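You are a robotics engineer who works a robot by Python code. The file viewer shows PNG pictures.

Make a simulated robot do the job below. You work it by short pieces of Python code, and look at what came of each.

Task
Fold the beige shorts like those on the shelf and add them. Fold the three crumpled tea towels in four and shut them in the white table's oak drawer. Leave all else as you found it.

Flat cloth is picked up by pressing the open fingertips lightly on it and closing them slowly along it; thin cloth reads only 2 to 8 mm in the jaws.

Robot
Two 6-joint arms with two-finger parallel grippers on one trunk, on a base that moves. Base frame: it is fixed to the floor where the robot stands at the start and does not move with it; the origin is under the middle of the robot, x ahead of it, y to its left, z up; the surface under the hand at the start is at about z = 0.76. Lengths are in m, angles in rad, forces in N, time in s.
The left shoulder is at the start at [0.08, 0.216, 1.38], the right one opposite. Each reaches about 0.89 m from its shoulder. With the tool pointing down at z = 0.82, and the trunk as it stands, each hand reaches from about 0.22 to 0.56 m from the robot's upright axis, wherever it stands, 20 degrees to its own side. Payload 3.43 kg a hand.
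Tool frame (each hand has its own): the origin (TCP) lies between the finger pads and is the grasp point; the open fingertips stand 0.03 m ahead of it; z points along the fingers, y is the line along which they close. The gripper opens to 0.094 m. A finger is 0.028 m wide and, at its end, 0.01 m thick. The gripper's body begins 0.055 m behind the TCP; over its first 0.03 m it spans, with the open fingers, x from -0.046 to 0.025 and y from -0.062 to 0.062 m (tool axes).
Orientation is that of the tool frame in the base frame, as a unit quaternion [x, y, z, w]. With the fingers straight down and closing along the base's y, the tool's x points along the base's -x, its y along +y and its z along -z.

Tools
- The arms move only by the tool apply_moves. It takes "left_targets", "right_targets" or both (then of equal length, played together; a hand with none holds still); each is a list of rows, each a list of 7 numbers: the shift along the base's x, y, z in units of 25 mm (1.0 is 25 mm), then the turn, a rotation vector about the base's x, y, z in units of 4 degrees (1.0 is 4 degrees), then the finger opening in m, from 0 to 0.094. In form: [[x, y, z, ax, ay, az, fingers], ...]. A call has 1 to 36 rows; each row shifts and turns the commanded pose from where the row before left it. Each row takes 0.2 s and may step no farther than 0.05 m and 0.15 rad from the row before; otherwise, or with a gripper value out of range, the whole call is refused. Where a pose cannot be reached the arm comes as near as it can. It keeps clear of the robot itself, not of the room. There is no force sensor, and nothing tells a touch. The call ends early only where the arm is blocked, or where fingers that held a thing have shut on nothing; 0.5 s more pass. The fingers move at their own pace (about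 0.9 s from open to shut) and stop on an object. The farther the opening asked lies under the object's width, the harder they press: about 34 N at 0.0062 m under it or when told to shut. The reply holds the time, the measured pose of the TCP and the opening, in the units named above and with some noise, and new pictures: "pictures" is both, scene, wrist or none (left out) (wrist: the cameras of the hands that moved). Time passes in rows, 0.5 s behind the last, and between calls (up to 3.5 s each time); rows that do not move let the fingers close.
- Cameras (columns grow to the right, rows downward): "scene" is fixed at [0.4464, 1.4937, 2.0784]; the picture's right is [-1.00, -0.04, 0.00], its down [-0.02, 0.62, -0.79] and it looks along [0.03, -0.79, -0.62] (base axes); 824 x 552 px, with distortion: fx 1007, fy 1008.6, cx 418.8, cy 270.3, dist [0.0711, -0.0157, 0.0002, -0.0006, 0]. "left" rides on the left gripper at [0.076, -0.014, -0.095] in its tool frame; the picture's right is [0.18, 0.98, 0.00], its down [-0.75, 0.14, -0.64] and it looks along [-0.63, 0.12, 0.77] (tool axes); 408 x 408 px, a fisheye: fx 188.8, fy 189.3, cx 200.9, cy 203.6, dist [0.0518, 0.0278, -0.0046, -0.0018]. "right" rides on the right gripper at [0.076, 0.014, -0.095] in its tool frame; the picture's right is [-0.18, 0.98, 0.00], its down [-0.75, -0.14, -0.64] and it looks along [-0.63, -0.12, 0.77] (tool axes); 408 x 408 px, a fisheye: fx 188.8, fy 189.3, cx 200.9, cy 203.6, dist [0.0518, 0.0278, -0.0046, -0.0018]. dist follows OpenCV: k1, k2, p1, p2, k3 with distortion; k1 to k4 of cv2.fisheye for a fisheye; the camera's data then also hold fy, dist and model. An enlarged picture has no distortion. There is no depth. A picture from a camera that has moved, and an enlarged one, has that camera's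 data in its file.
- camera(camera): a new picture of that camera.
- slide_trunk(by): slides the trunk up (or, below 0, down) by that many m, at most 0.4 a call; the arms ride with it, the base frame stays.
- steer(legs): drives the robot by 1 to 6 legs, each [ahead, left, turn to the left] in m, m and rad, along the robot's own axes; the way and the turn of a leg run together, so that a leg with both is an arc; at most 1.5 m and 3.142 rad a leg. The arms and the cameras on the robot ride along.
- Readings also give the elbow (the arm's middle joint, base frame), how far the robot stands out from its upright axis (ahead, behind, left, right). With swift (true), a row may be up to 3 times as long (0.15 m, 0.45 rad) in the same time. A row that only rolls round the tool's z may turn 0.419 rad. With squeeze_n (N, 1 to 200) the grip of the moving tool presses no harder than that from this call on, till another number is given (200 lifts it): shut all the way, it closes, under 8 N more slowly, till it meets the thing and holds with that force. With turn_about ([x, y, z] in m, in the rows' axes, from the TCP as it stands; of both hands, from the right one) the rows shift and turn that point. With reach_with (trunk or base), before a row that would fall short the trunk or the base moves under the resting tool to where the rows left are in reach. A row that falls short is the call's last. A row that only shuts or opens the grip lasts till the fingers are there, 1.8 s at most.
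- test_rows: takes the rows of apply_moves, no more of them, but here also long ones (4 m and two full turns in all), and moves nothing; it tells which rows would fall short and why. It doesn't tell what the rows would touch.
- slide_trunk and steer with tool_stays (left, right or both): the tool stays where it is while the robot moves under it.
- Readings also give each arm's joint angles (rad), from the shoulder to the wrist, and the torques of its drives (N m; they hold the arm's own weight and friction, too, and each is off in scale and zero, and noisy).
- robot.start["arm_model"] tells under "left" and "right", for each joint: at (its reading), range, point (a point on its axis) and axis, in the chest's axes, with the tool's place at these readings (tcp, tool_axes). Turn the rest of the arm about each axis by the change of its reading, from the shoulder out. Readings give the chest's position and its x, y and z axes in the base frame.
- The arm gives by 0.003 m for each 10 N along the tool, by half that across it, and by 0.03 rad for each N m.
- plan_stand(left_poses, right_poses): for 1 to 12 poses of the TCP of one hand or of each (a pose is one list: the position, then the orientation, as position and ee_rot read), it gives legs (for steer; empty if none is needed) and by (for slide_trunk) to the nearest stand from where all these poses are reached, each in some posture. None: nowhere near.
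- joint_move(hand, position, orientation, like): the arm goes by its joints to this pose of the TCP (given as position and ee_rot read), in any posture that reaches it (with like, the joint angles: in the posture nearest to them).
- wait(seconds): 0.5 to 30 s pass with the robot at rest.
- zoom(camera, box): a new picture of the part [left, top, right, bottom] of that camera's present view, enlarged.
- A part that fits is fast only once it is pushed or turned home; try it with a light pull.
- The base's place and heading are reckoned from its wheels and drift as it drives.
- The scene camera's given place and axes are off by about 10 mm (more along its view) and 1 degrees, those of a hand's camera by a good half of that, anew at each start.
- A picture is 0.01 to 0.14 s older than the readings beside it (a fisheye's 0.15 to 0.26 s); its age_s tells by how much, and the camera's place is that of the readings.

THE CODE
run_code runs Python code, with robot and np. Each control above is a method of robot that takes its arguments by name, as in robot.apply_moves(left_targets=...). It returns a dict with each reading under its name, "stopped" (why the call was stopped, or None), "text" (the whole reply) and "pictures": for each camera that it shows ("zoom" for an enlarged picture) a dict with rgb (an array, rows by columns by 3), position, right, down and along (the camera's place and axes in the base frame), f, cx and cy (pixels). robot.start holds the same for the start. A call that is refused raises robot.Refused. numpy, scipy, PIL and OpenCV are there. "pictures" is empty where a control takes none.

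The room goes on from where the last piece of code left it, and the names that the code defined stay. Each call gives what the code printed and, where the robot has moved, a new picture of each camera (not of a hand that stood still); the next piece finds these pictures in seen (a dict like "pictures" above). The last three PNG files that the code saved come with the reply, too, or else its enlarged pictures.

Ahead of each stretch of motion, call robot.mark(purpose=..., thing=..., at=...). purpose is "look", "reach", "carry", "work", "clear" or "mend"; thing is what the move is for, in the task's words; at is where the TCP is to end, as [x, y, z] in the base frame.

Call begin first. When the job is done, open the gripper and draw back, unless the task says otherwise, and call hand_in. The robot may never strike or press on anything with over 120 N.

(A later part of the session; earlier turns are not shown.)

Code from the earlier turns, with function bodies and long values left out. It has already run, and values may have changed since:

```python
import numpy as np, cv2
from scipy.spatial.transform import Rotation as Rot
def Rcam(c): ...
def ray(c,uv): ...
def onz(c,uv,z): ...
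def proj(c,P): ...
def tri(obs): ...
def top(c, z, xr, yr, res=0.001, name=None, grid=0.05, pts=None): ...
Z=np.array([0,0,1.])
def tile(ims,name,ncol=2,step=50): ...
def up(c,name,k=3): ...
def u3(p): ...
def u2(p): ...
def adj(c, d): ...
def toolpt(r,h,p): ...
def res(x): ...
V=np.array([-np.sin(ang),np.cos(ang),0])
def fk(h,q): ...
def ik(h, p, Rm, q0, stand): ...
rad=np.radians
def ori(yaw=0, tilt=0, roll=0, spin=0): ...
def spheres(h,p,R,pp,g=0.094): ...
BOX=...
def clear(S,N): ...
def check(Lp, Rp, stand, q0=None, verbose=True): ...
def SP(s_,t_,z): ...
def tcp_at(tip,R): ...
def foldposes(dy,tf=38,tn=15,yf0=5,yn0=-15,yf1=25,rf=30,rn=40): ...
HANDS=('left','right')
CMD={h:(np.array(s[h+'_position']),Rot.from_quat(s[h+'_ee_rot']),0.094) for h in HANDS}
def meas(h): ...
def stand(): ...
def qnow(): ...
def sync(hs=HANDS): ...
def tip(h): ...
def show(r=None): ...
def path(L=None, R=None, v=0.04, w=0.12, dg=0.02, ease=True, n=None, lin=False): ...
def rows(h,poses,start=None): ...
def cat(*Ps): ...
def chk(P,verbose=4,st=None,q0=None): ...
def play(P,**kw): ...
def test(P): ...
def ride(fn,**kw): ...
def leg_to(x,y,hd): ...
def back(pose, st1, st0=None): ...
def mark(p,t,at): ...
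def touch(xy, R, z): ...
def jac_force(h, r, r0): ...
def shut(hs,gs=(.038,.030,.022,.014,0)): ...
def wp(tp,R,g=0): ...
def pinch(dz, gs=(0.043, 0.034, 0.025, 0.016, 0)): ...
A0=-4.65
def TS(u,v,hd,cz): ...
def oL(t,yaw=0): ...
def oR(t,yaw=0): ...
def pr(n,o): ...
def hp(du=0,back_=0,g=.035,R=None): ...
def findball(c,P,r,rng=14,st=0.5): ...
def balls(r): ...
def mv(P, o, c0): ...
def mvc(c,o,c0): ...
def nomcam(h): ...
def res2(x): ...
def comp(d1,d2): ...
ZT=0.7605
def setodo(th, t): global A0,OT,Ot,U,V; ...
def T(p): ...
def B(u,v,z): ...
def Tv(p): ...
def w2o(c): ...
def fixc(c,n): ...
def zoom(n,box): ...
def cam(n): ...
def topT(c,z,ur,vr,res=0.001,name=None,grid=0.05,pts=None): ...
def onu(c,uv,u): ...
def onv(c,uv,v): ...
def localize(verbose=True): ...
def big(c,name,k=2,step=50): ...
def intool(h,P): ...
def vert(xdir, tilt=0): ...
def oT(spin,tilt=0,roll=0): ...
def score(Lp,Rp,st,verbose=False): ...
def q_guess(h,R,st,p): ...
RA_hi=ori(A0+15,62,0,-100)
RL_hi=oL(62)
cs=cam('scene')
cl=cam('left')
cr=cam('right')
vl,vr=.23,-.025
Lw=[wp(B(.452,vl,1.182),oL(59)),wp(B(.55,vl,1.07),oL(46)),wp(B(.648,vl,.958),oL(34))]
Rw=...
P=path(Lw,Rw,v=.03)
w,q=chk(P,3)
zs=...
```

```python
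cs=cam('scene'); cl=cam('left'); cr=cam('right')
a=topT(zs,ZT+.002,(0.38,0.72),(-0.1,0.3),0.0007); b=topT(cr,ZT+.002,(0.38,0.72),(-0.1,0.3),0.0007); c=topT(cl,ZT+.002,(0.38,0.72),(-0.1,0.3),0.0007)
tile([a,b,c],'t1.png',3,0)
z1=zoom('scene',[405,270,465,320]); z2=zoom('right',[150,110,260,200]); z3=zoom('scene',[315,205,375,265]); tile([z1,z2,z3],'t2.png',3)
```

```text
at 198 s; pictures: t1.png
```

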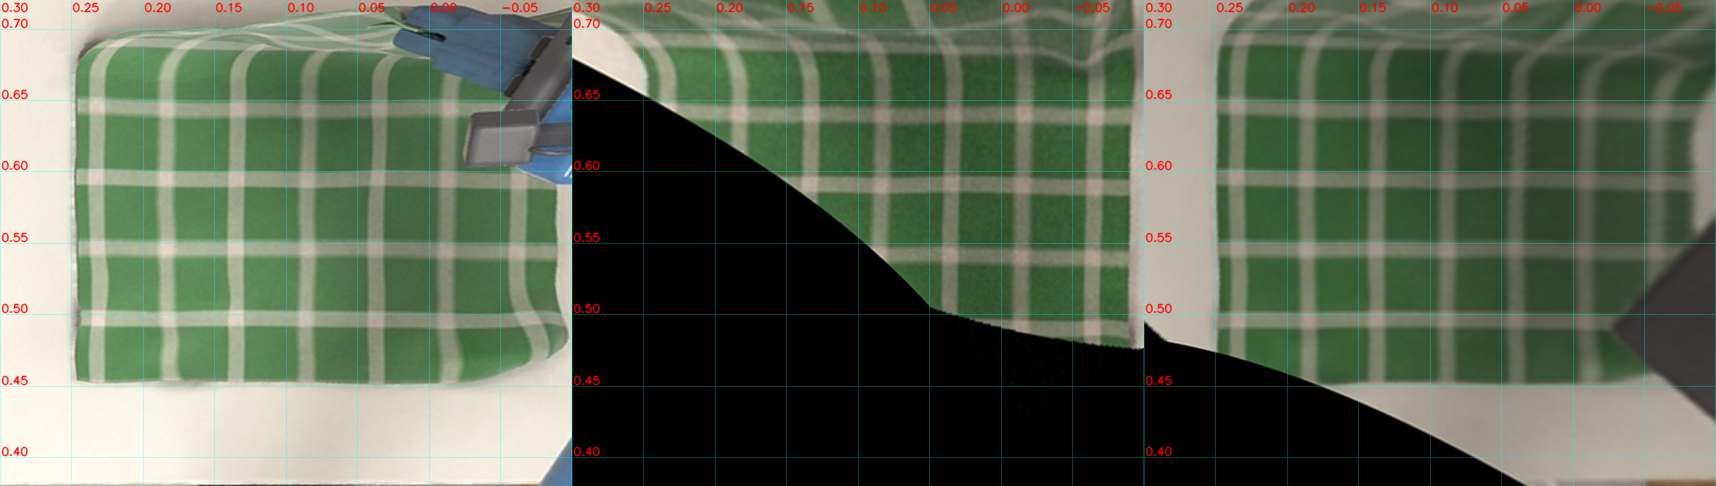

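```python
tile([z1,z3],'a1.png',2)
z2=zoom('right',[140,60,330,230]); up(z2,'a2.png',2)
```

```text
at 198 s; pictures: a1.png, a2.png
```

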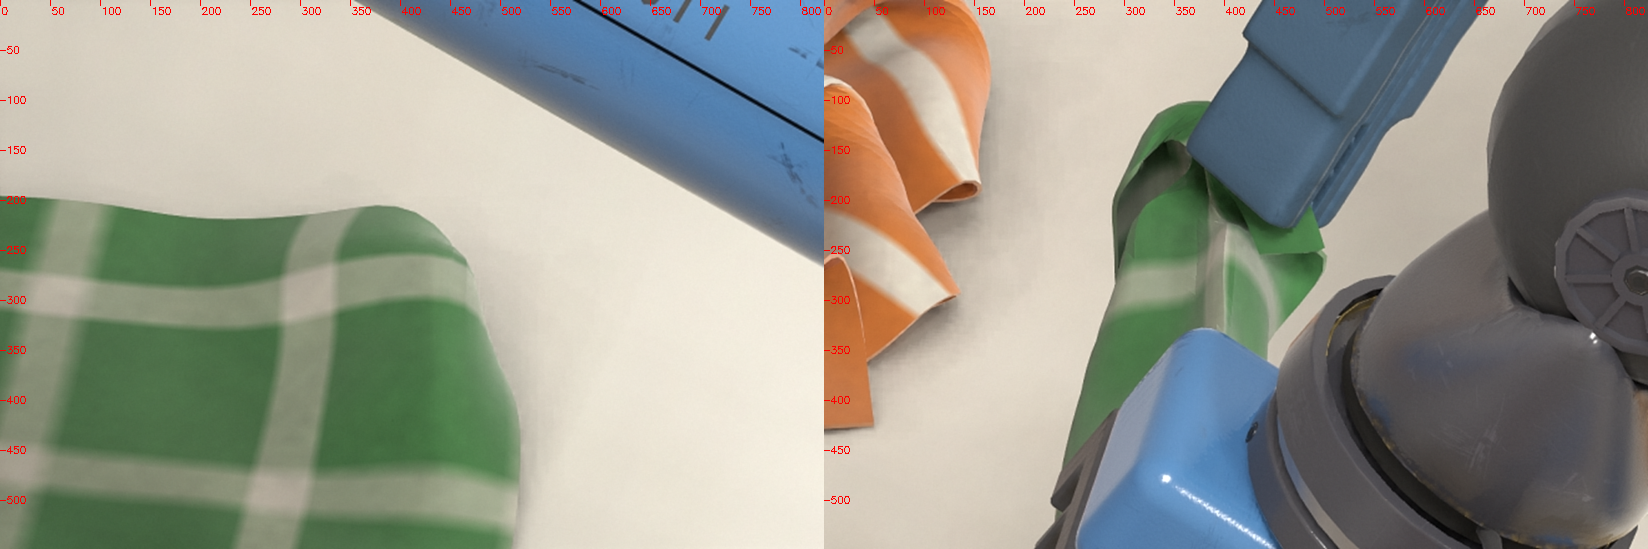

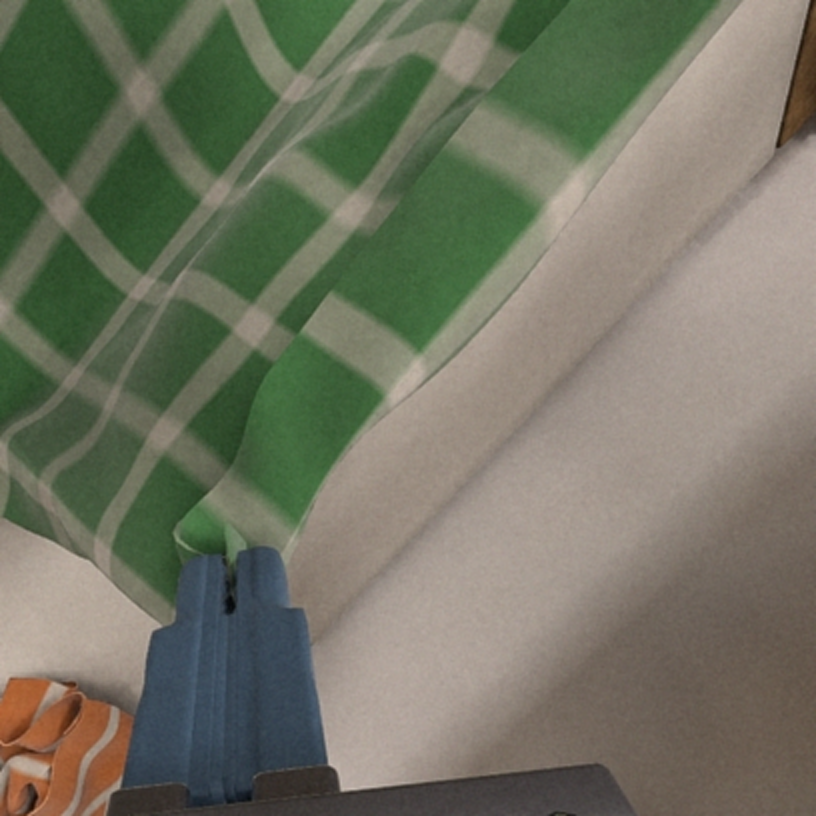

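```python
RAe=ori(A0,4,-35,0)
Lw=[wp(B(.568,.23,.89),oL(17)),wp(B(.488,.23,.80),oL(2))]
Rw=[wp(B(.555,-.052,.895),ori(A0,16,-28,-12)),wp(B(.468,-.06,.80),RAe)]
P=path(Lw,Rw,v=.028); w,q=chk(P,3)
if w>0:
    mark('work','green tea towel',P['left'][-1][0]); play(P); show()
    zs=zoom('scene',[300,240,480,430]); z2=zoom('right',[60,0,360,260]); z1=zoom('left',[110,90,330,280]); tile([zs],'a1.png',1); tile([cv2.resize(z['rgb'],None,fx=2,fy=2,interpolation=cv2.INTER_CUBIC) for z in (z1,z2)],'a2.png',2,0)
```

```text
0 l e0.000 q[-0.18  0.72  1.24 -0.1  -1.41 -1.4 ] dq0.02 m0.60 (0.11, 'shelf', 'body') | r e0.000 q[ 0.02  0.74  1.2   0.34 -1.45  0.52] dq0.05 m0.56 (0.123, 'shelf', 'body') | arms 0.185 body/cam
 3 l e0.000 q[-0.19  0.66  1.27 -0.06 -1.58 -1.4 ] dq0.05 m0.42 (0.158, 'shelf', 'body') | r e0.000 q[ 0.11  0.63  1.27  0.49 -1.61  0.2 ] dq0.11 m0.39 (0.182, 'shelf', 'body') | arms 0.213 body/body
 6 l e0.000 q[-0.19  0.59  1.24 -0.03 -1.68 -1.39] dq0.02 m0.33 (0.133, 'table', 'finger') | r e0.000 q[ 0.16  0.52  1.27  0.58 -1.69  0.  ] dq0.06 m0.32 (0.128, 'table', 'body') | arms 0.229 body/body
 9 l e0.000 q[-0.2   0.55  1.18 -0.01 -1.7  -1.38] dq0.02 m0.31 (0.087, 'table', 'finger') | r e0.000 q[ 0.19  0.46  1.2   0.62 -1.69 -0.14] dq0.03 m0.31 (0.074, 'table', 'body') | arms 0.239 body/body
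rows 10 worst 0.047
t 200.9 stopped None stand [-0.1196  0.1267 -0.066   1.3098]
left p [0.5039 0.1963 0.8311] T [0.4863 0.2299 0.8311] err [-0.7 -0.1  1.1] rot [-0.3  0.3 -0.4] g 0.0025 q [-0.19  0.55  1.19  0.   -1.71 -1.39] tq [ 2.37 13.54  7.99 -0.42 -0.29  0.04]
right p [ 0.462  -0.1084  0.8235] T [ 0.466  -0.077   0.8235] err [-0.2  0.2 -1. ] rot [ 0.2 -0.4 -0.4] g 0.0023 q [ 0.2   0.45  1.21  0.62 -1.69 -0.14] tq [ 0.84 16.52  7.07  0.33  0.13 -0.11]
at 201 s; pictures: scene, right, left, a1.png, a2.png
```

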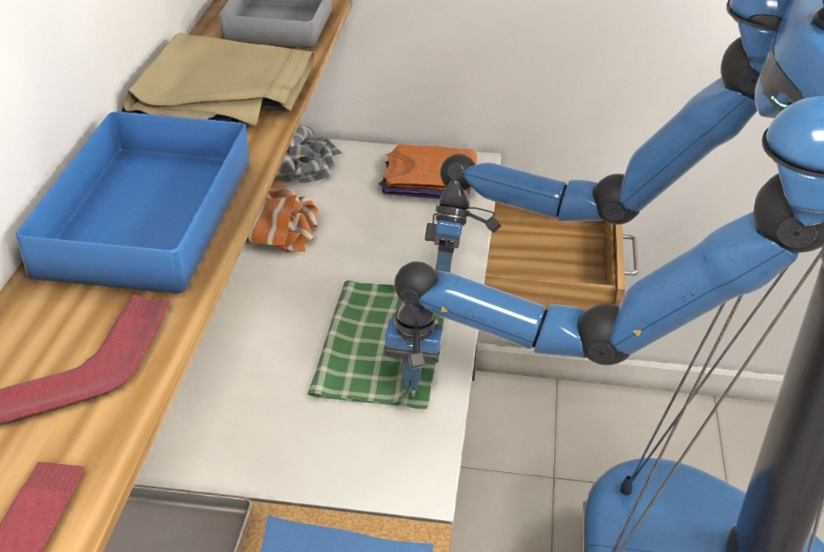

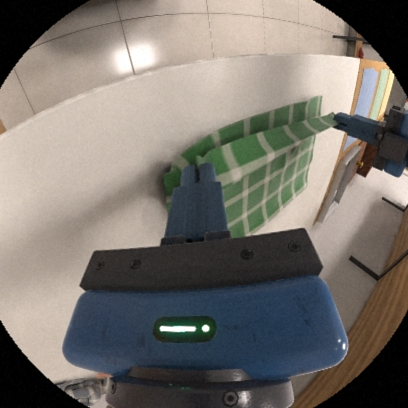

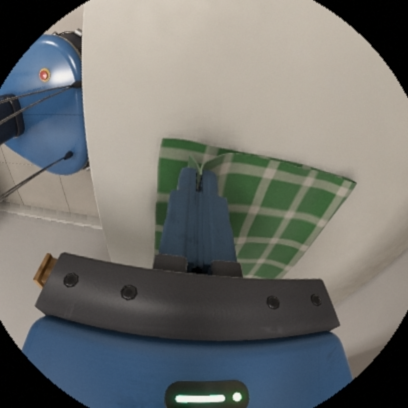

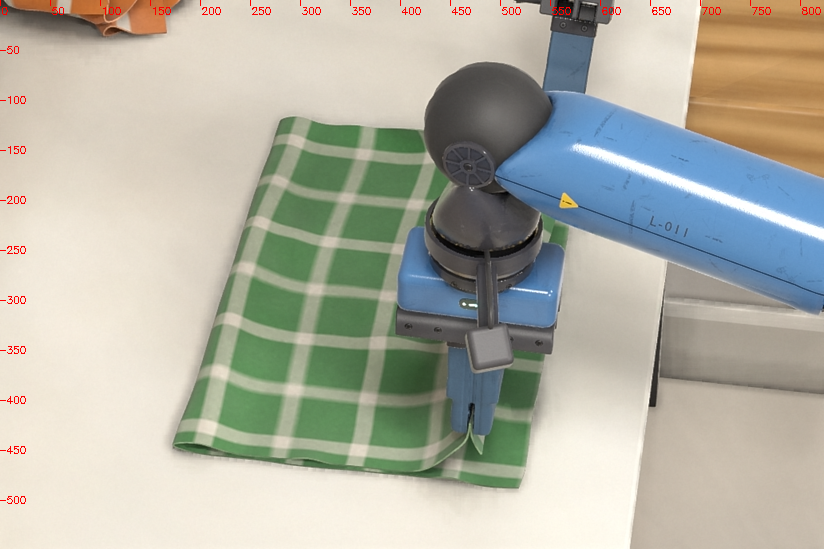

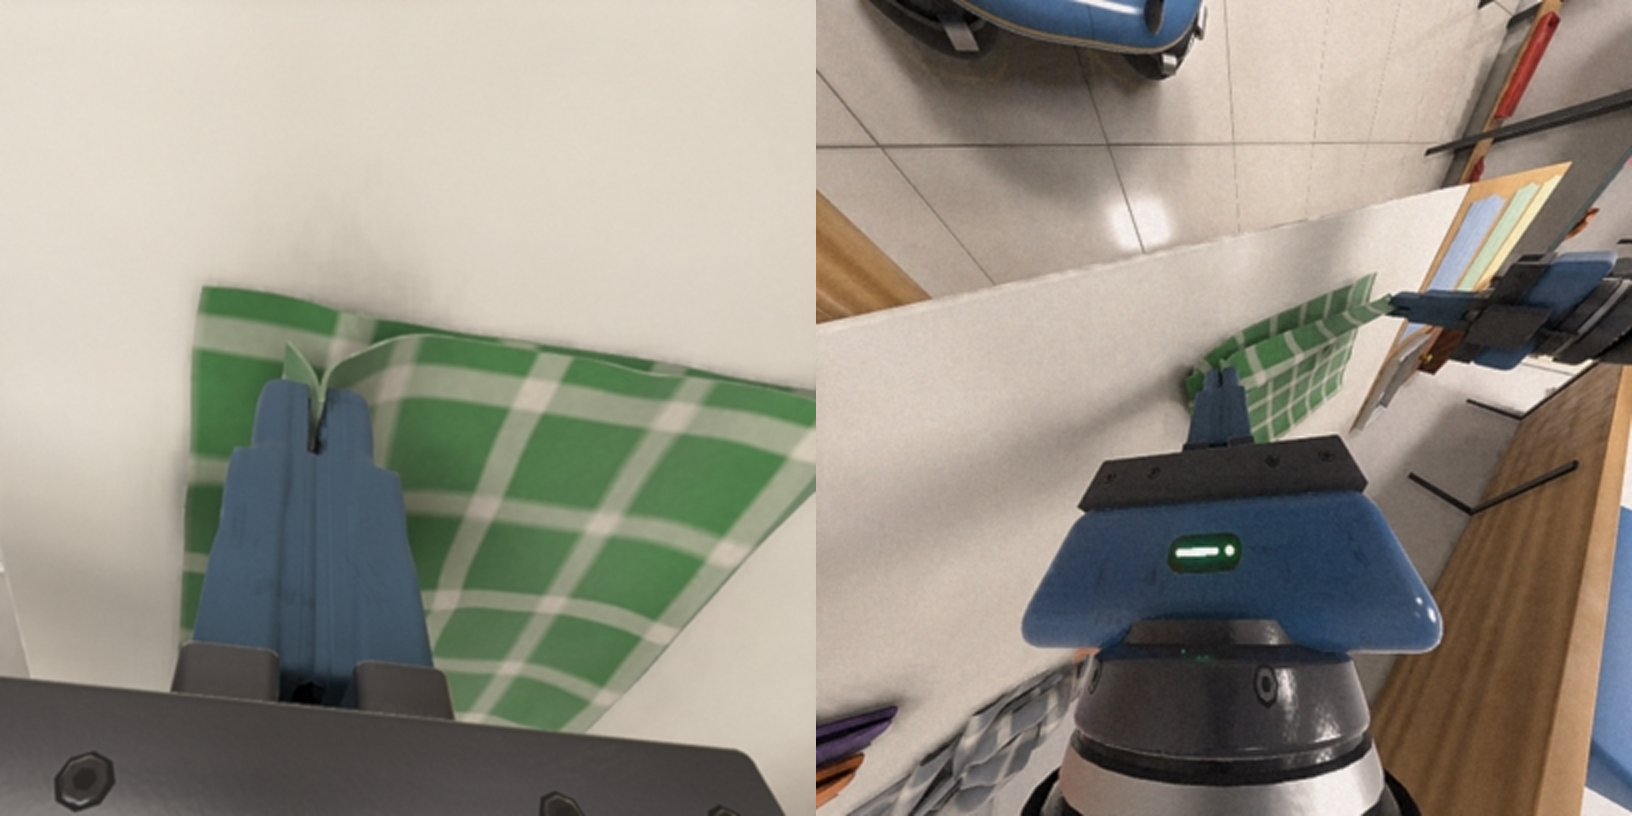

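```python
cl=cam('left'); zs=zoom('scene',[300,260,460,420])
a=topT(zs,ZT+.005,(0.42,0.72),(-0.12,0.28),0.0005); c=topT(cl,ZT+.005,(0.42,0.72),(-0.12,0.28),0.0005)
tile([a,c],'a1.png',2,0)
z2=zoom('right',[150,90,350,220]); up(z2,'a2.png',3)
```

```text
at 201 s; pictures: a1.png, a2.png
```

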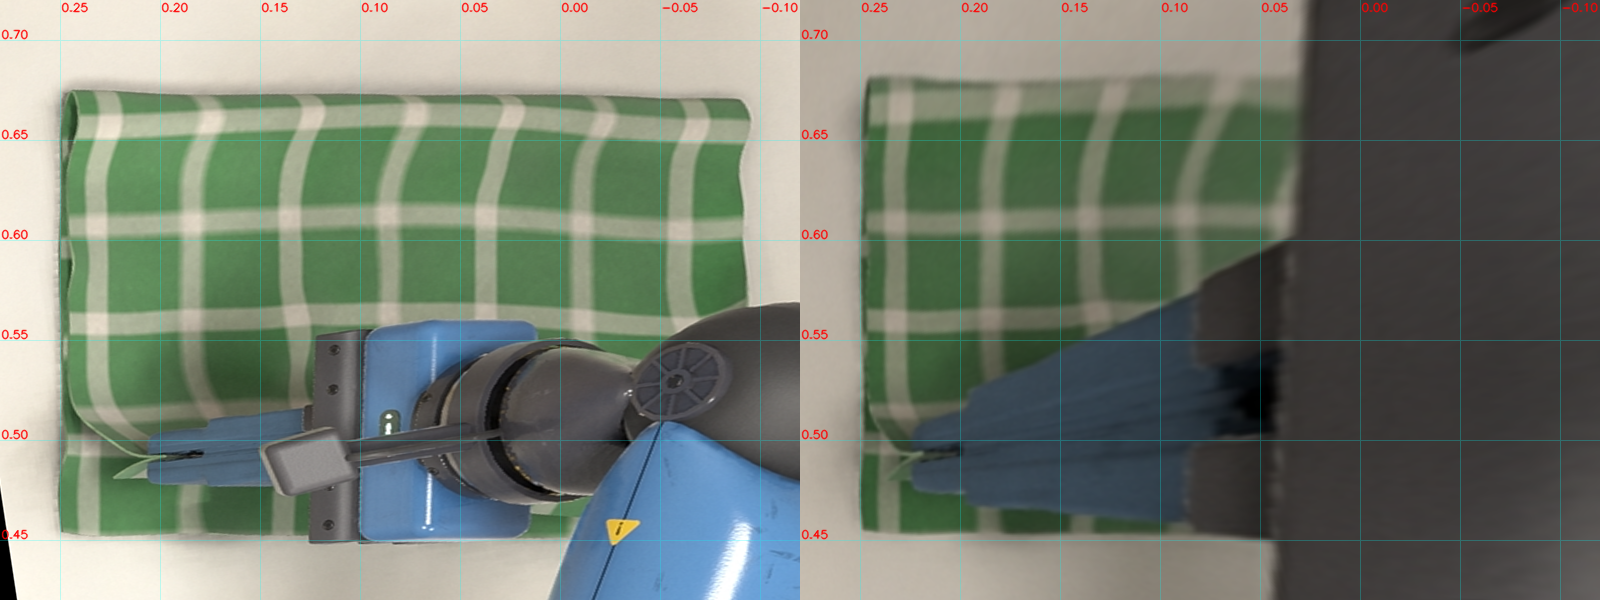

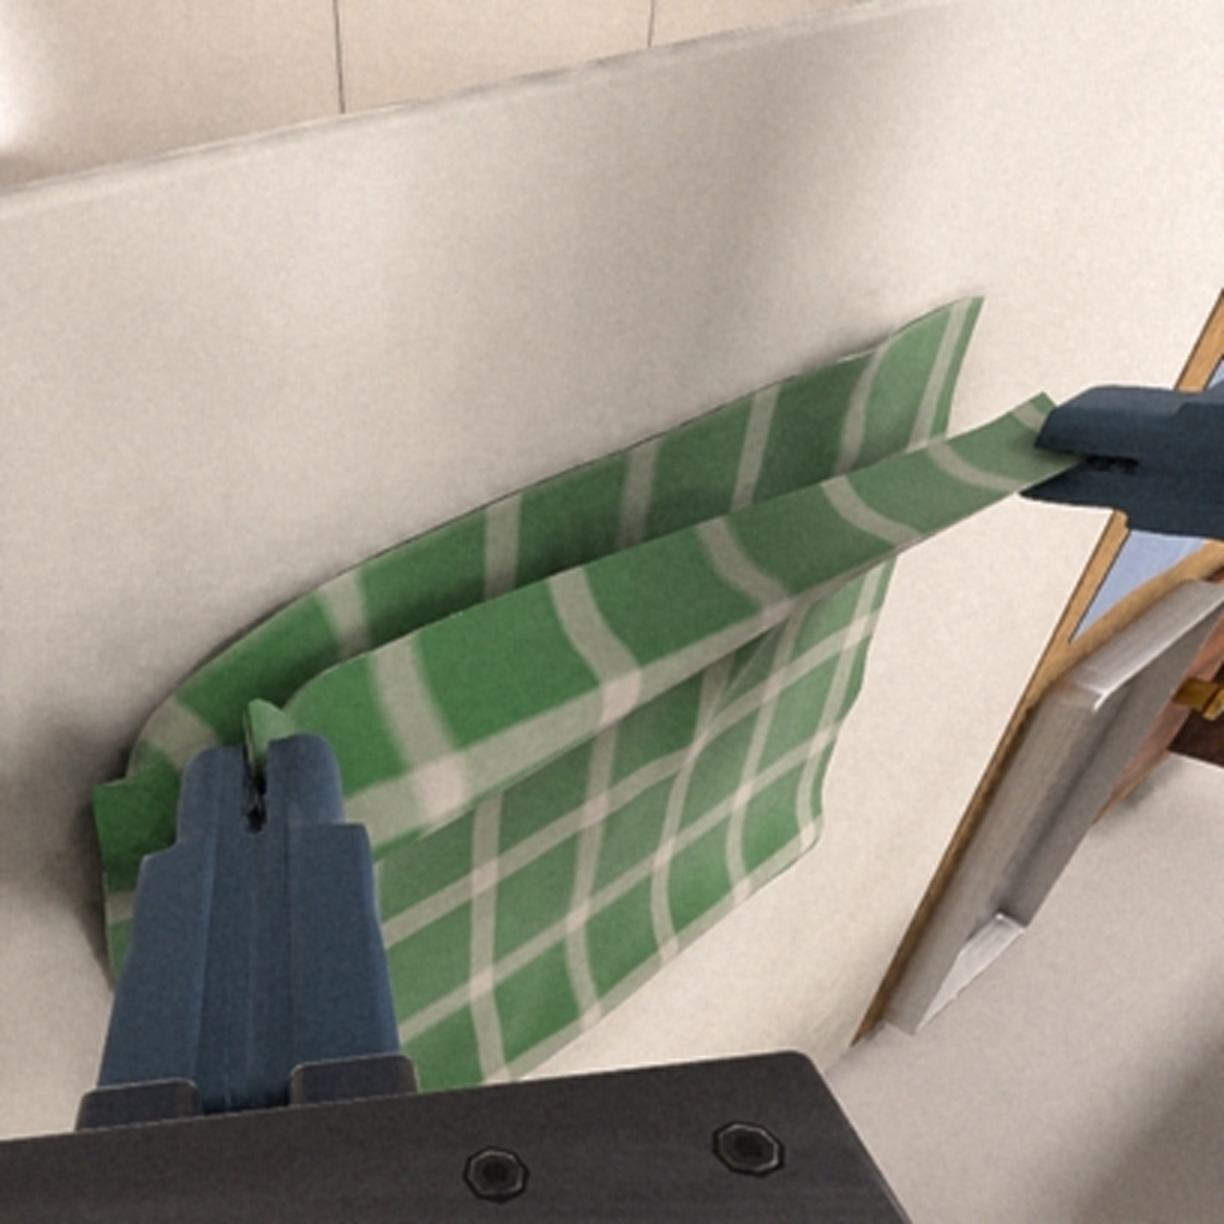

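```python
RAe2=ori(A0,2,-38,0)
P0=path([wp(B(.477,.23,.774),oL(0))],[wp(B(.452,-.061,.776),RAe2)],v=.012,ease=False)
mark('work','green tea towel',P0['left'][-1][0]); w,q=chk(P0,0)
zr=RAe2.apply([0,0,1])
Lw=[wp(B(.476,.23,.775),oL(0),.022),wp(B(.468,.23,.79),oL(0),.03),wp(B(.462,.23,.84),oL(0),.04)]
Rw=[wp(B(.452,-.062,.777),RAe2,.022),wp(B(.452,-.062,.779)-zr*.02,RAe2,.03),wp(B(.452,-.10,.84),ori(A0,2,-25,0),.04)]
play(P0)
P={'left':[Lw[0],(Lw[0][0]+Z*.001,Lw[0][1],.03)],'right':[Rw[0],(Rw[0][0]+Z*.001,Rw[0][1],.03)]}
mark('clear','green tea towel',Lw[-1][0]); play(P)
P=path(Lw[1:],Rw[1:],v=[.012,.03]); play(P); show()
zs=zoom('scene',[300,260,460,420]); tile([zs],'a1.png',1)
```

```text
rows 3 worst 0.045
t 204.6 stopped None stand [-0.1196  0.1267 -0.066   1.3097]
left p [0.4794 0.1979 0.8716] T [0.4617 0.2298 0.8716] err [-0.3 -0.2  1.6] rot [-0.2  0.3 -0.4] g 0.0405 q [-0.2   0.51  1.38  0.   -1.89 -1.38] tq [ 0.94 13.33  8.13 -0.08 -0.09  0.04]
right p [ 0.4453 -0.1431  0.8669] T [ 0.4518 -0.1128  0.8669] err [ 0.8 -0.2 -0.3] rot [ 0.  -0.3 -0.2] g 0.0384 q [ 0.21  0.44  1.42  0.46 -1.88 -0.07] tq [ 0.03 15.7   6.86  0.53  0.03 -0.07]
at 205 s; pictures: scene, right, left, a1.png
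```

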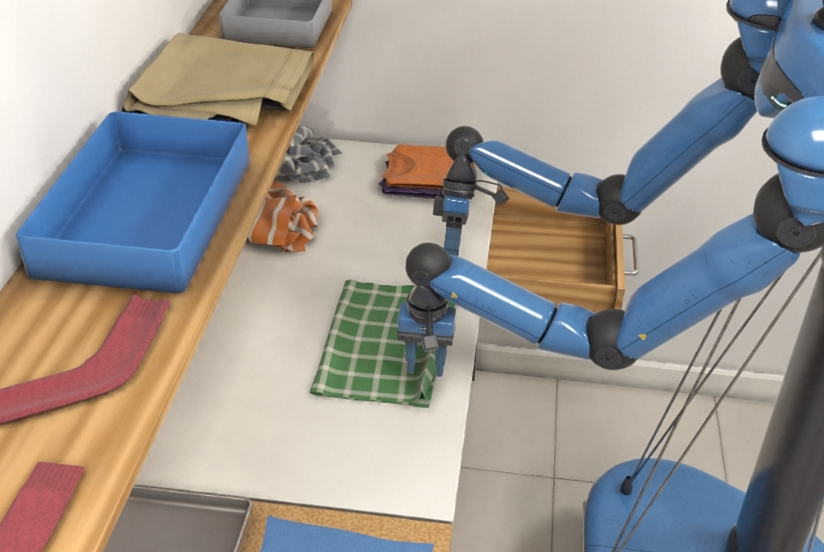

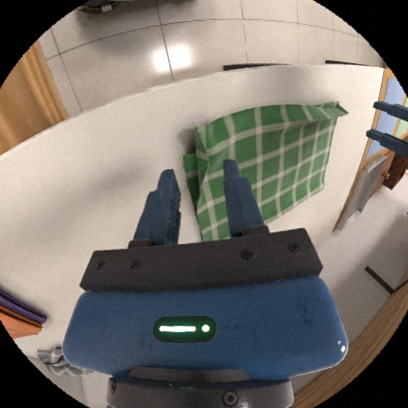

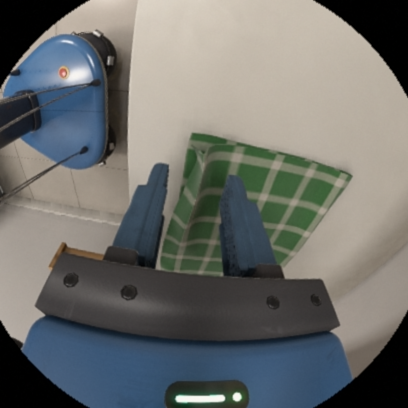

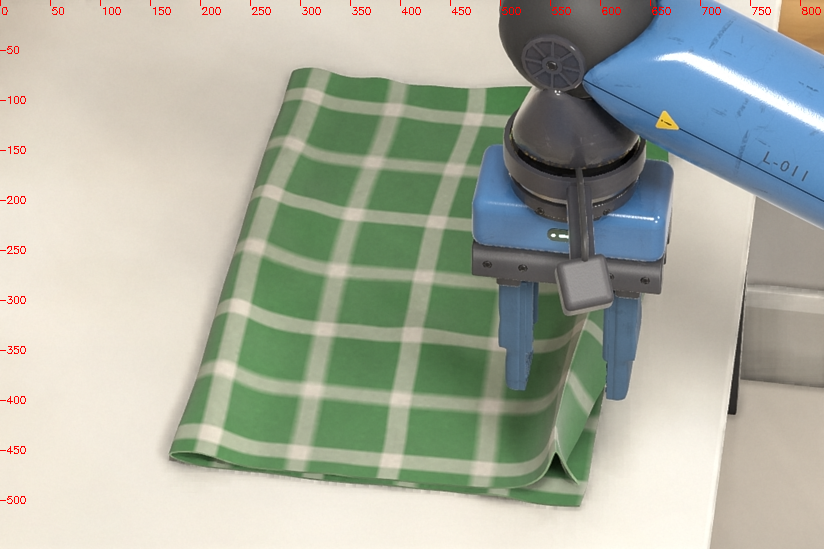

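```python
cl=cam('left'); cr=cam('right')
rg=((0.40,0.72),(-0.13,0.28),0.0007)
tile([topT(zs,ZT+.005,*rg),topT(cl,ZT+.005,*rg),topT(cr,ZT+.005,*rg)],'a1.png',3,0)
z2=zoom('right',[160,70,370,250]); up(z2,'a2.png',2)
```

```text
at 205 s; pictures: a1.png, a2.png
```

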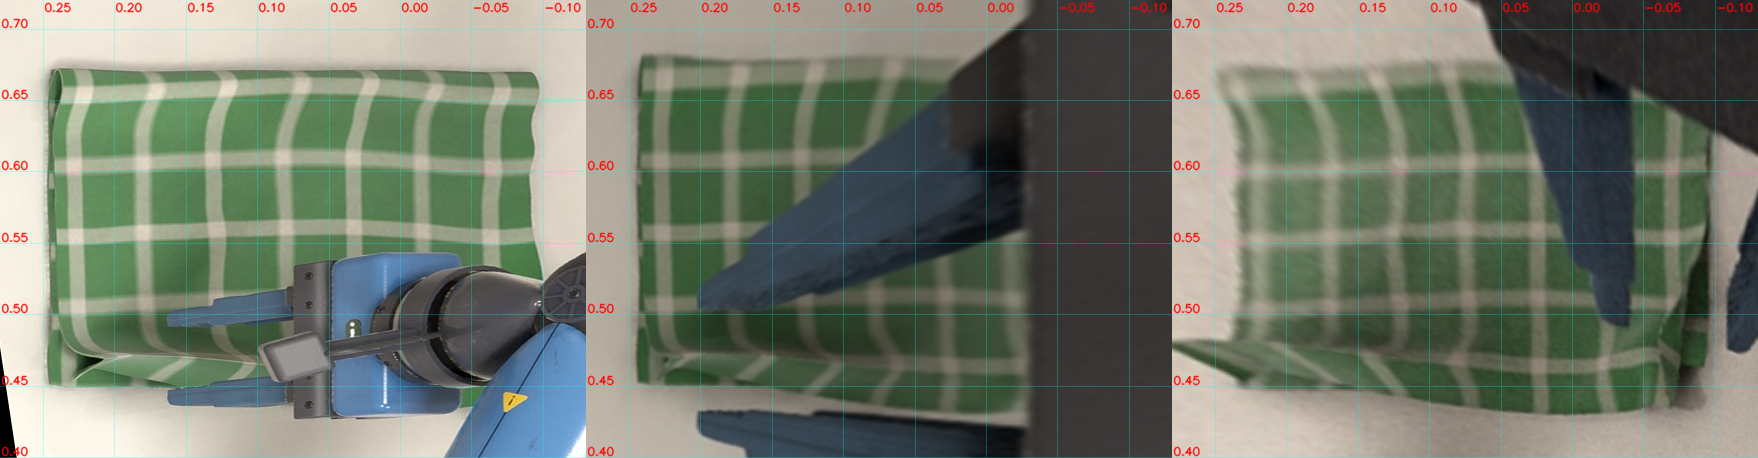

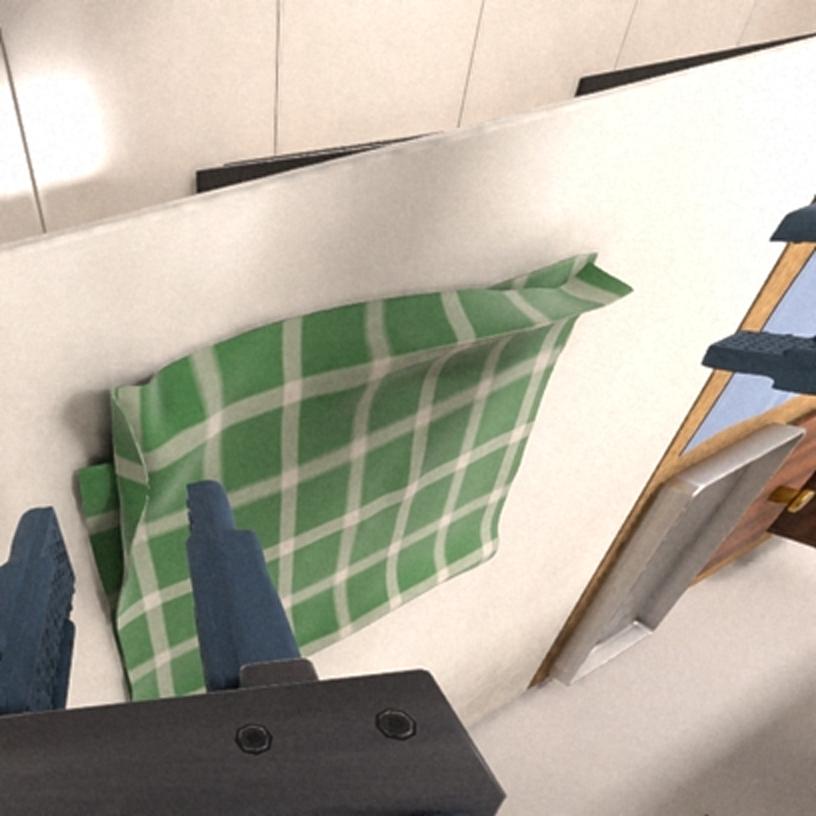

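```python
BOX.pop('drawer',None)
BOX['dr_front']=((0.083,-0.60,0.62),(0.114,-0.185,0.735)); BOX['dr_handle']=((0.035,-0.475,0.665),(0.085,-0.32,0.69))
BOX['dr_left']=((0.083,-0.222,0.62),(1.0,-0.20,0.724)); BOX['dr_right']=((0.083,-0.585,0.62),(1.0,-0.563,0.724)); BOX['dr_floor']=((0.083,-0.585,0.55),(1.0,-0.2,0.61))
vc=.077; uF,uN=.648,.478
def pair(c,yaw,tilt,sep,g=0):
    # both hands on a line through c; yaw 0: side by side along v (left at +v); yaw -90: left hand far
    d=Rot.from_euler('z',rad(yaw)).apply(V)
    return wp(c+d*sep/2,oL(tilt,yaw),g),wp(c-d*sep/2,oR(tilt,yaw),g)
a,b=pair(B((uF+uN)/2,vc,.76),-89.9,0,uF-uN,.07); print(T(a[0]),T(b[0]),Tv(a[1].apply([1,0,0])),Tv(b[1].apply([1,0,0])))
best=[]
for hd in (-20,-30,-40,-50):
    for ub in (-.1,-.06,-.02,.02):
      for vb in (.12,.16,.2,.24,.28):
        st=TS(ub,vb,hd,1.31)
        W=[pair(B((uF+uN)/2,vc,.76),-89.9,0,uF-uN,.07),pair(B((uF+uN)/2-.02,vc,.915),-80,22,uF-uN,0)]
        best.append((round(float(score([w[0] for w in W],[w[1] for w in W],st)),3),hd,ub,vb))
best.sort(reverse=True); print(best[:14])
best=[]
for hd in (-10,-20,-30,-40):
    for ub in (-.3,-.24,-.18,-.12):
      for vb in (-.2,-.14,-.08,-.02):
        st=TS(ub,vb,hd,1.31)
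        W=[pair(B(.33,-.3825,.915),0,25,.17),pair(B(.355,-.3825,.80),0,28,.17),pair(B(.235,-.3825,.658),0,25,.17,.03)]
        best.append((round(float(score([w[0] for w in W],[w[1] for w in W],st)),3),hd,ub,vb))
best.sort(reverse=True); print(best[:24])
```

```text
[0.648  0.0771 0.79  ] [0.478  0.0769 0.79  ] [1.     0.0017 0.    ] [-1.     -0.0017  0.    ]
[(0.009, -40, -0.02, 0.28), (0.007, -50, 0.02, 0.28), (0.004, -30, -0.06, 0.2), (0.002, -40, -0.02, 0.24), (0.001, -50, 0.02, 0.24), (-0.007, -40, -0.02, 0.2), (-0.009, -30, -0.06, 0.16), (-0.014, -50, -0.02, 0.28), (-0.017, -40, -0.02, 0.16), (-0.018, -50, -0.02, 0.24), (-0.02, -30, -0.06, 0.12), (-0.021, -30, -0.06, 0.24), (-0.021, -40, 0.02, 0.28), (-0.023, -20, -0.06, 0.12)]
[(0.01, -10, -0.12, -0.02), (0.01, -10, -0.12, -0.08), (0.01, -10, -0.12, -0.14), (0.01, -10, -0.12, -0.2), (0.01, -10, -0.18, -0.02), (0.01, -10, -0.18, -0.08), (0.01, -10, -0.18, -0.14), (0.01, -10, -0.18, -0.2), (0.01, -10, -0.24, -0.08), (0.01, -10, -0.24, -0.14), (0.01, -10, -0.24, -0.2), (0.01, -10, -0.3, -0.08), (0.01, -10, -0.3, -0.14), (0.01, -10, -0.3, -0.2), (0.01, -20, -0.12, -0.02), (0.01, -20, -0.12, -0.08), (0.01, -20, -0.18, -0.02), (0.01, -20, -0.18, -0.08), (0.01, -20, -0.18, -0.14), (0.01, -20, -0.18, -0.2), (0.01, -20, -0.24, -0.02), (0.01, -20, -0.24, -0.08), (0.01, -20, -0.24, -0.14), (0.01, -20, -0.24, -0.2)]
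at 205 s; pictures: none, as the robot has not moved
```

```python
for st in (TS(-.03,.24,-38,1.33),TS(0.,.26,-42,1.36)):
    W=[pair(B((uF+uN)/2,vc,.76),-89.9,0,uF-uN,.07),pair(B((uF+uN)/2-.0,vc,.84),-85,10,uF-uN,0),pair(B((uF+uN)/2-.03,vc,.915),-70,25,uF-uN,0)]
    score([w[0] for w in W],[w[1] for w in W],st,True)
for st in (TS(-.16,-.04,-20,1.33),TS(-.14,0.,-25,1.33)):
    W=[pair(B(.33,-.3825,.915),0,25,.17),pair(B(.355,-.3825,.80),0,28,.17),pair(B(.235,-.3825,.658),0,25,.17,.03)]
    score([w[0] for w in W],[w[1] for w in W],st,True)
```

```text
0 l e0.000 q[ 0.13  0.64  0.83 -0.   -1.47 -2.61] dq0.27 m0.39 (0.048, 'table', 'finger') | r e0.000 q[-0.76  0.76  0.62  0.   -1.38  0.09] dq0.48 m0.58 (0.048, 'table', 'finger') | arms 0.006 fore/fore
 1 l e0.000 q[ 0.21  0.53  1.26  0.15 -1.7  -2.57] dq0.43 m0.30 (0.065, 'shelf', 'fore') | r e0.000 q[-0.82  0.7   0.97 -0.17 -1.68  0.05] dq0.35 m0.33 (0.126, 'table', 'finger') | arms 0.004 fore/fore
 2 l e0.000 q[ 0.29  0.33  1.78  0.33 -1.79 -2.3 ] dq0.51 m0.22 (0.091, 'shelf', 'cam') | r e0.000 q[-0.89  0.56  1.39 -0.45 -1.87 -0.28] dq0.42 m0.14 (0.198, 'table', 'finger') | arms 0.039 fore/fore
 0 l e0.000 q[ 0.16  0.55  0.91 -0.   -1.45 -2.56] dq0.19 m0.44 (0.048, 'table', 'finger') | r e0.000 q[-0.79  0.72  0.6   0.   -1.31  0.05] dq0.50 m0.56 (0.048, 'table', 'finger') | arms 0.013 fore/fore
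 1 l e0.000 q[ 0.23  0.43  1.34  0.15 -1.67 -2.53] dq0.43 m0.34 (0.065, 'shelf', 'fore') | r e0.000 q[-0.85  0.63  1.   -0.17 -1.63  0.02] dq0.40 m0.37 (0.126, 'table', 'finger') | arms 0.009 fore/fore
 2 l e0.000 q[ 0.31  0.21  1.84  0.31 -1.73 -2.27] dq0.50 m0.28 (0.091, 'shelf', 'cam') | r e0.000 q[-0.92  0.48  1.43 -0.44 -1.81 -0.29] dq0.43 m0.20 (0.198, 'table', 'finger') | arms 0.042 fore/fore
 0 l e0.000 q[-0.71  0.46  1.56 -0.39 -1.78 -0.64] dq0.46 m0.22 (0.206, 'shirts', 'finger') | r e0.000 q[ 0.12  0.31  1.8   0.19 -1.71 -1.97] dq0.70 m0.29 (0.091, 'side', 'cam') | arms 0.066 body/body
 1 l e0.000 q[-0.69  0.43  1.24 -0.42 -1.41 -0.52] dq0.37 m0.59 (0.095, 'table', 'finger') | r e0.000 q[ 0.11  0.26  1.48  0.22 -1.3  -2.04] dq0.41 m0.70 (0.087, 'shirts', 'finger') | arms 0.066 body/body
 2 l e0.000 q[-0.89  0.38  0.87 -0.46 -1.14 -0.16] dq0.36 m0.84 (0.01, 'dr_front', 'body') | r e0.000 q[ 0.24  0.04  1.34  0.28 -1.02 -2.27] dq0.28 m0.74 (0.01, 'dr_front', 'body') | arms 0.058 fore/fore
 0 l e0.000 q[-0.71  0.48  1.53 -0.41 -1.8  -0.56] dq0.43 m0.21 (0.206, 'shirts', 'finger') | r e0.000 q[ 0.11  0.36  1.73  0.22 -1.7  -2.05] dq0.63 m0.30 (0.091, 'side', 'cam') | arms 0.063 fore/fore
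 1 l e0.000 q[-0.69  0.45  1.2  -0.44 -1.44 -0.44] dq0.37 m0.57 (0.095, 'table', 'finger') | r e0.000 q[ 0.1   0.32  1.4   0.25 -1.3  -2.12] dq0.41 m0.71 (0.087, 'shirts', 'finger') | arms 0.060 fore/fore
 2 l e0.000 q[-0.89  0.44  0.76 -0.47 -1.14 -0.06] dq0.44 m0.73 (0.01, 'dr_front', 'body') | r e0.000 q[ 0.24  0.11  1.25  0.31 -1.03 -2.37] dq0.26 m0.63 (0.01, 'dr_front', 'body') | arms 0.051 fore/fore
at 205 s; pictures: none, as the robot has not moved
```

```python
def chk_stay(st1,n=6,hs=HANDS):
    a=np.array(stand()); q=qnow(); w0=9
    for f in np.linspace(0,1,n)[1:]:
        st=tuple(a+(np.array(st1)-a)*f); w,q=check([CMD['left']],[CMD['right']],st,q,True); w0=min(w0,w)
    return w0,q
stP=TS(-.02,.27,-40,stand()[3]); print(leg_to(*stP[:3]))
chk_stay(stP)
```

```text
[0.05304312204114318, 0.18589221460798105, -0.7028675112703318]
 0 l e0.000 q[-0.12  0.38  1.58 -0.   -1.96 -1.32] dq0.20 m0.04 (0.128, 'table', 'finger') | r e0.000 q[ 0.1   0.48  1.35  0.45 -1.88 -0.12] dq0.11 m0.13 (0.114, 'table', 'finger') | arms 0.259 body/body
 0 l e0.005 q[-0.04  0.27  1.75 -0.   -2.01 -1.26] dq0.17 m0.00 (0.128, 'table', 'finger') | r e0.000 q[ 0.    0.53  1.27  0.45 -1.86 -0.17] dq0.10 m0.14 (0.114, 'table', 'finger') | arms 0.259 body/body
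 0 l e0.020 q[ 0.04  0.16  1.9  -0.   -2.01 -1.2 ] dq0.15 m0.00 (0.128, 'table', 'finger') | r e0.000 q[-0.09  0.6   1.16  0.44 -1.85 -0.23] dq0.10 m0.16 (0.114, 'table', 'finger') | arms 0.259 body/body
 0 l e0.029 q[ 0.12  0.07  2.02 -0.   -2.01 -1.14] dq0.12 m0.00 (0.128, 'table', 'finger') | r e0.000 q[-0.18  0.67  1.03  0.43 -1.81 -0.31] dq0.13 m0.19 (0.114, 'table', 'finger') | arms 0.259 body/body
 0 l e0.035 q[ 0.2  -0.02  2.12 -0.   -2.01 -1.07] dq0.10 m0.00 (0.128, 'table', 'finger') | r e0.000 q[-0.26  0.77  0.84  0.42 -1.76 -0.4 ] dq0.18 m0.25 (0.114, 'table', 'finger') | arms 0.259 body/body
at 205 s; pictures: none, as the robot has not moved
```

```python
Lw=[wp(B(.61,.125,.85),ori(A0-20,22,0,-145),.07)]
Rw=[wp(B(.465,.02,.835),ori(A0,5,-10,0),.07)]
P=path(Lw,Rw); w,q=chk(P,4)
a=np.array(stand())
for f in (.25,.5,.75,1):
    w2,q=check([P['left'][-1]],[P['right'][-1]],tuple(a+(np.array(stP)-a)*f),q,True); w=min(w,w2)
print(w)
```

```text
0 l e0.000 q[-0.21  0.52  1.36 -0.01 -1.87 -1.41] dq0.04 m0.14 (0.127, 'table', 'finger') | r e0.000 q[ 0.19  0.44  1.42  0.45 -1.88 -0.06] dq0.01 m0.13 (0.114, 'table', 'finger') | arms 0.250 body/body
 4 l e0.000 q[-0.26  0.6   1.22 -0.05 -1.68 -1.8 ] dq0.10 m0.33 (0.126, 'table', 'finger') | r e0.000 q[ 0.08  0.42  1.47  0.36 -1.84  0.03] dq0.03 m0.16 (0.113, 'table', 'finger') | arms 0.172 body/body
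 8 l e0.000 q[-0.29  0.7   1.04 -0.04 -1.46 -2.22] dq0.11 m0.55 (0.126, 'table', 'finger') | r e0.000 q[-0.05  0.42  1.48  0.25 -1.81  0.12] dq0.03 m0.20 (0.114, 'table', 'finger') | arms 0.108 body/body
12 l e0.000 q[-0.3   0.8   0.83  0.02 -1.25 -2.59] dq0.05 m0.42 (0.127, 'table', 'finger') | r e0.000 q[-0.15  0.44  1.46  0.16 -1.78  0.19] dq0.01 m0.22 (0.115, 'table', 'finger') | arms 0.078 body/body
rows 13 worst 0.019
 0 l e0.000 q[-0.2   0.6   1.2  -0.01 -1.42 -2.51] dq0.38 m0.49 (0.127, 'table', 'finger') | r e0.000 q[-0.27  0.46  1.42  0.17 -1.78  0.14] dq0.12 m0.23 (0.115, 'table', 'finger') | arms 0.078 body/body
 0 l e0.000 q[-0.09  0.45  1.46 -0.03 -1.52 -2.44] dq0.25 m0.49 (0.127, 'table', 'finger') | r e0.000 q[-0.38  0.49  1.37  0.18 -1.77  0.07] dq0.11 m0.24 (0.115, 'table', 'finger') | arms 0.078 body/body
 0 l e0.000 q[ 0.01  0.32  1.65 -0.06 -1.59 -2.38] dq0.19 m0.41 (0.127, 'table', 'finger') | r e0.000 q[-0.47  0.53  1.31  0.18 -1.76 -0.01] dq0.10 m0.25 (0.115, 'table', 'finger') | arms 0.078 body/body
 0 l e0.000 q[ 0.12  0.22  1.8  -0.09 -1.64 -2.32] dq0.15 m0.36 (0.127, 'table', 'finger') | r e0.000 q[-0.56  0.58  1.22  0.19 -1.74 -0.11] dq0.09 m0.27 (0.115, 'table', 'finger') | arms 0.078 body/body
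0.01934078027687971
at 205 s; pictures: none, as the robot has not moved
```

```python
mark('reach','green tea towel',B(uF,vc,.79))
play(P)
r=ride(robot.steer,legs=[leg_to(*stP[:3])],tool_stays='both'); localize(); show()
zs=zoom('scene',[290,250,470,430]); cl=cam('left'); cr=cam('right')
rg=((0.40,0.72),(-0.13,0.28),0.0007)
tile([topT(zs,ZT+.005,*rg),topT(cl,ZT+.005,*rg),topT(cr,ZT+.005,*rg)],'a1.png',3,0)
```

```text
localize 3 [0.0003 0.0006 0.0046] [ 0.4  0.  -0.1 -0.5 -0.5  0.7] total -0.53
t 214.2 stopped None stand [ 0.0034  0.276  -0.791   1.3097]
left p [0.6066 0.0794 0.8789] T [0.598  0.124  0.8789] err [0. 0. 0.] rot [0. 0. 0.] g 0.0695 q [ 0.11  0.22  1.81 -0.09 -1.66 -2.32] tq [ 0.18  9.81  8.38 -0.19  0.6   0.11]
right p [ 0.4618 -0.0231  0.8633] T [0.4613 0.0109 0.8633] err [0. 0. 0.] rot [0. 0. 0.] g 0.0693 q [-0.56  0.57  1.23  0.19 -1.74 -0.1 ] tq [ 0.07 18.41  7.52  0.31  0.06 -0.08]
at 214 s; pictures: scene, right, left, a1.png
```

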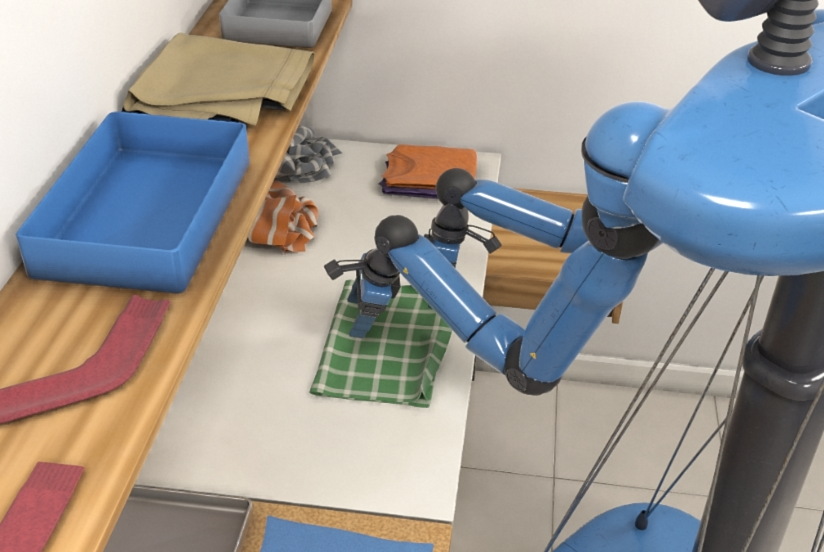

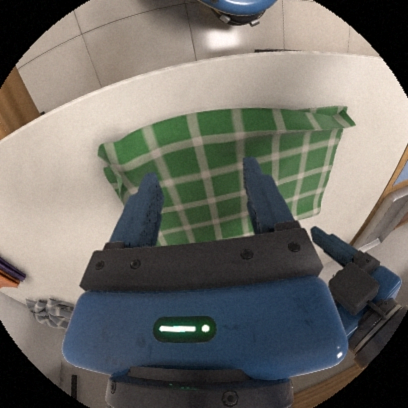

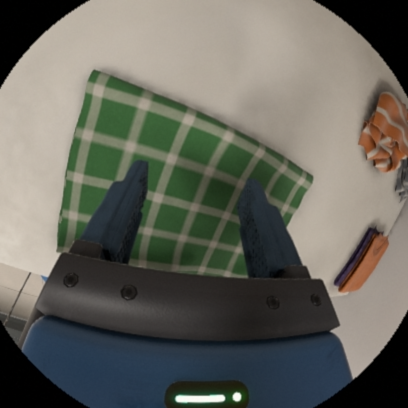

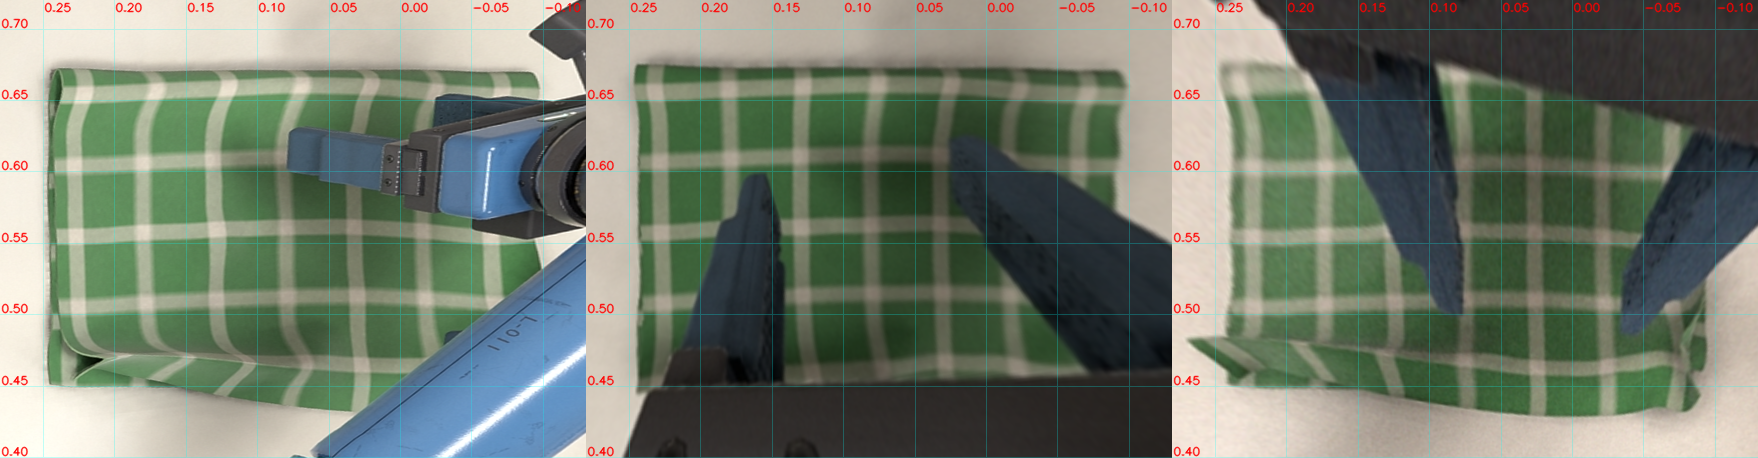

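```python
vc=.076; uF,uN=.646,.476
RF=oL(0,-90+.01); RN=ori(A0,3,0,0)
pF=touch(B(uF,vc,0)[:2],RF,.7605); pN=touch(B(uN,vc,0)[:2],RN,.7612)
P=path([(pF+Z*.035,RF,.072),(pF,RF,.072)],[(pN+Z*.035,RN,.072),(pN,RN,.072)],v=[.03,.013]); w,q=chk(P,3)
test(P)
```

```text
0 l e0.000 q[ 0.12  0.26  1.73 -0.08 -1.66 -2.34] dq0.08 m0.34 (0.123, 'table', 'finger') | r e0.000 q[-0.59  0.59  1.2   0.17 -1.72 -0.09] dq0.03 m0.29 (0.111, 'table', 'finger') | arms 0.071 body/body
 3 l e0.000 q[ 0.12  0.56  1.17 -0.01 -1.68 -2.52] dq0.20 m0.33 (0.089, 'shelf', 'fore') | r e0.000 q[-0.73  0.63  1.05  0.02 -1.62  0.02] dq0.06 m0.38 (0.089, 'table', 'finger') | arms 0.020 fore/fore
 6 l e0.000 q[ 0.13  0.61  0.97 -0.   -1.58 -2.55] dq0.04 m0.43 (0.053, 'table', 'finger') | r e0.000 q[-0.74  0.65  0.91 -0.   -1.51  0.03] dq0.05 m0.50 (0.055, 'table', 'finger') | arms 0.016 fore/fore
 7 l e0.000 q[ 0.13  0.61  0.95 -0.   -1.56 -2.55] dq0.02 m0.44 (0.048, 'table', 'finger') | r e0.000 q[-0.74  0.65  0.89 -0.   -1.49  0.03] dq0.02 m0.52 (0.049, 'table', 'finger') | arms 0.017 fore/fore
rows 8 worst 0.015
every row is in reach
at 214 s; pictures: scene
```

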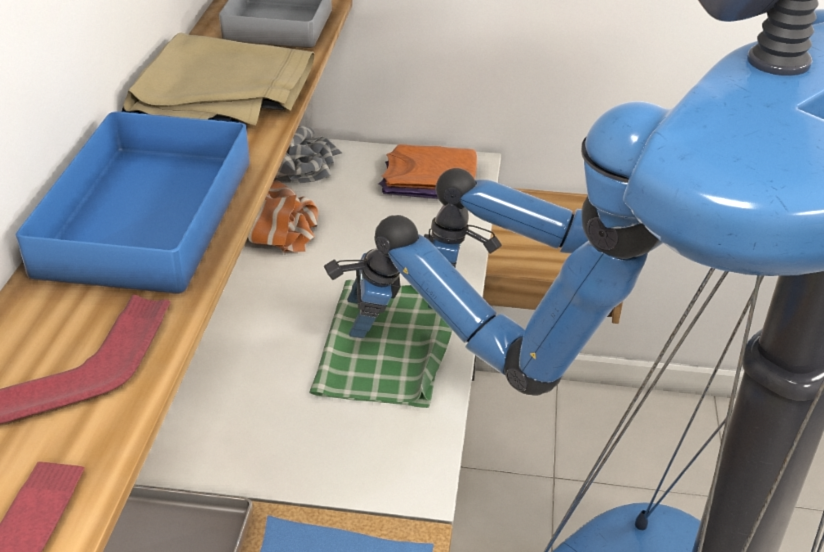

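```python
mark('reach','green tea towel',pF); play(P); show()
```

```text
t 216.8 stopped None stand [ 0.0034  0.276  -0.791   1.3098]
left p [0.6504 0.0277 0.7924] T [0.6455 0.0757 0.7924] err [-0.5 -0.2  1.9] rot [-0.  -0.2 -0.2] g 0.0714 q [ 0.12  0.61  0.96 -0.   -1.57 -2.56] tq [ 0.63 12.91  7.58 -0.09 -0.05  0.1 ]
right p [0.4815 0.0406 0.7941] T [0.4762 0.0759 0.7941] err [ 0.2 -0.1  2.3] rot [-0.  -0.1  0.2] g 0.0714 q [-0.74  0.64  0.91 -0.   -1.5   0.03] tq [ 0.03 16.19  6.02  0.12  0.11 -0.09]
at 217 s; pictures: scene, right, left
```

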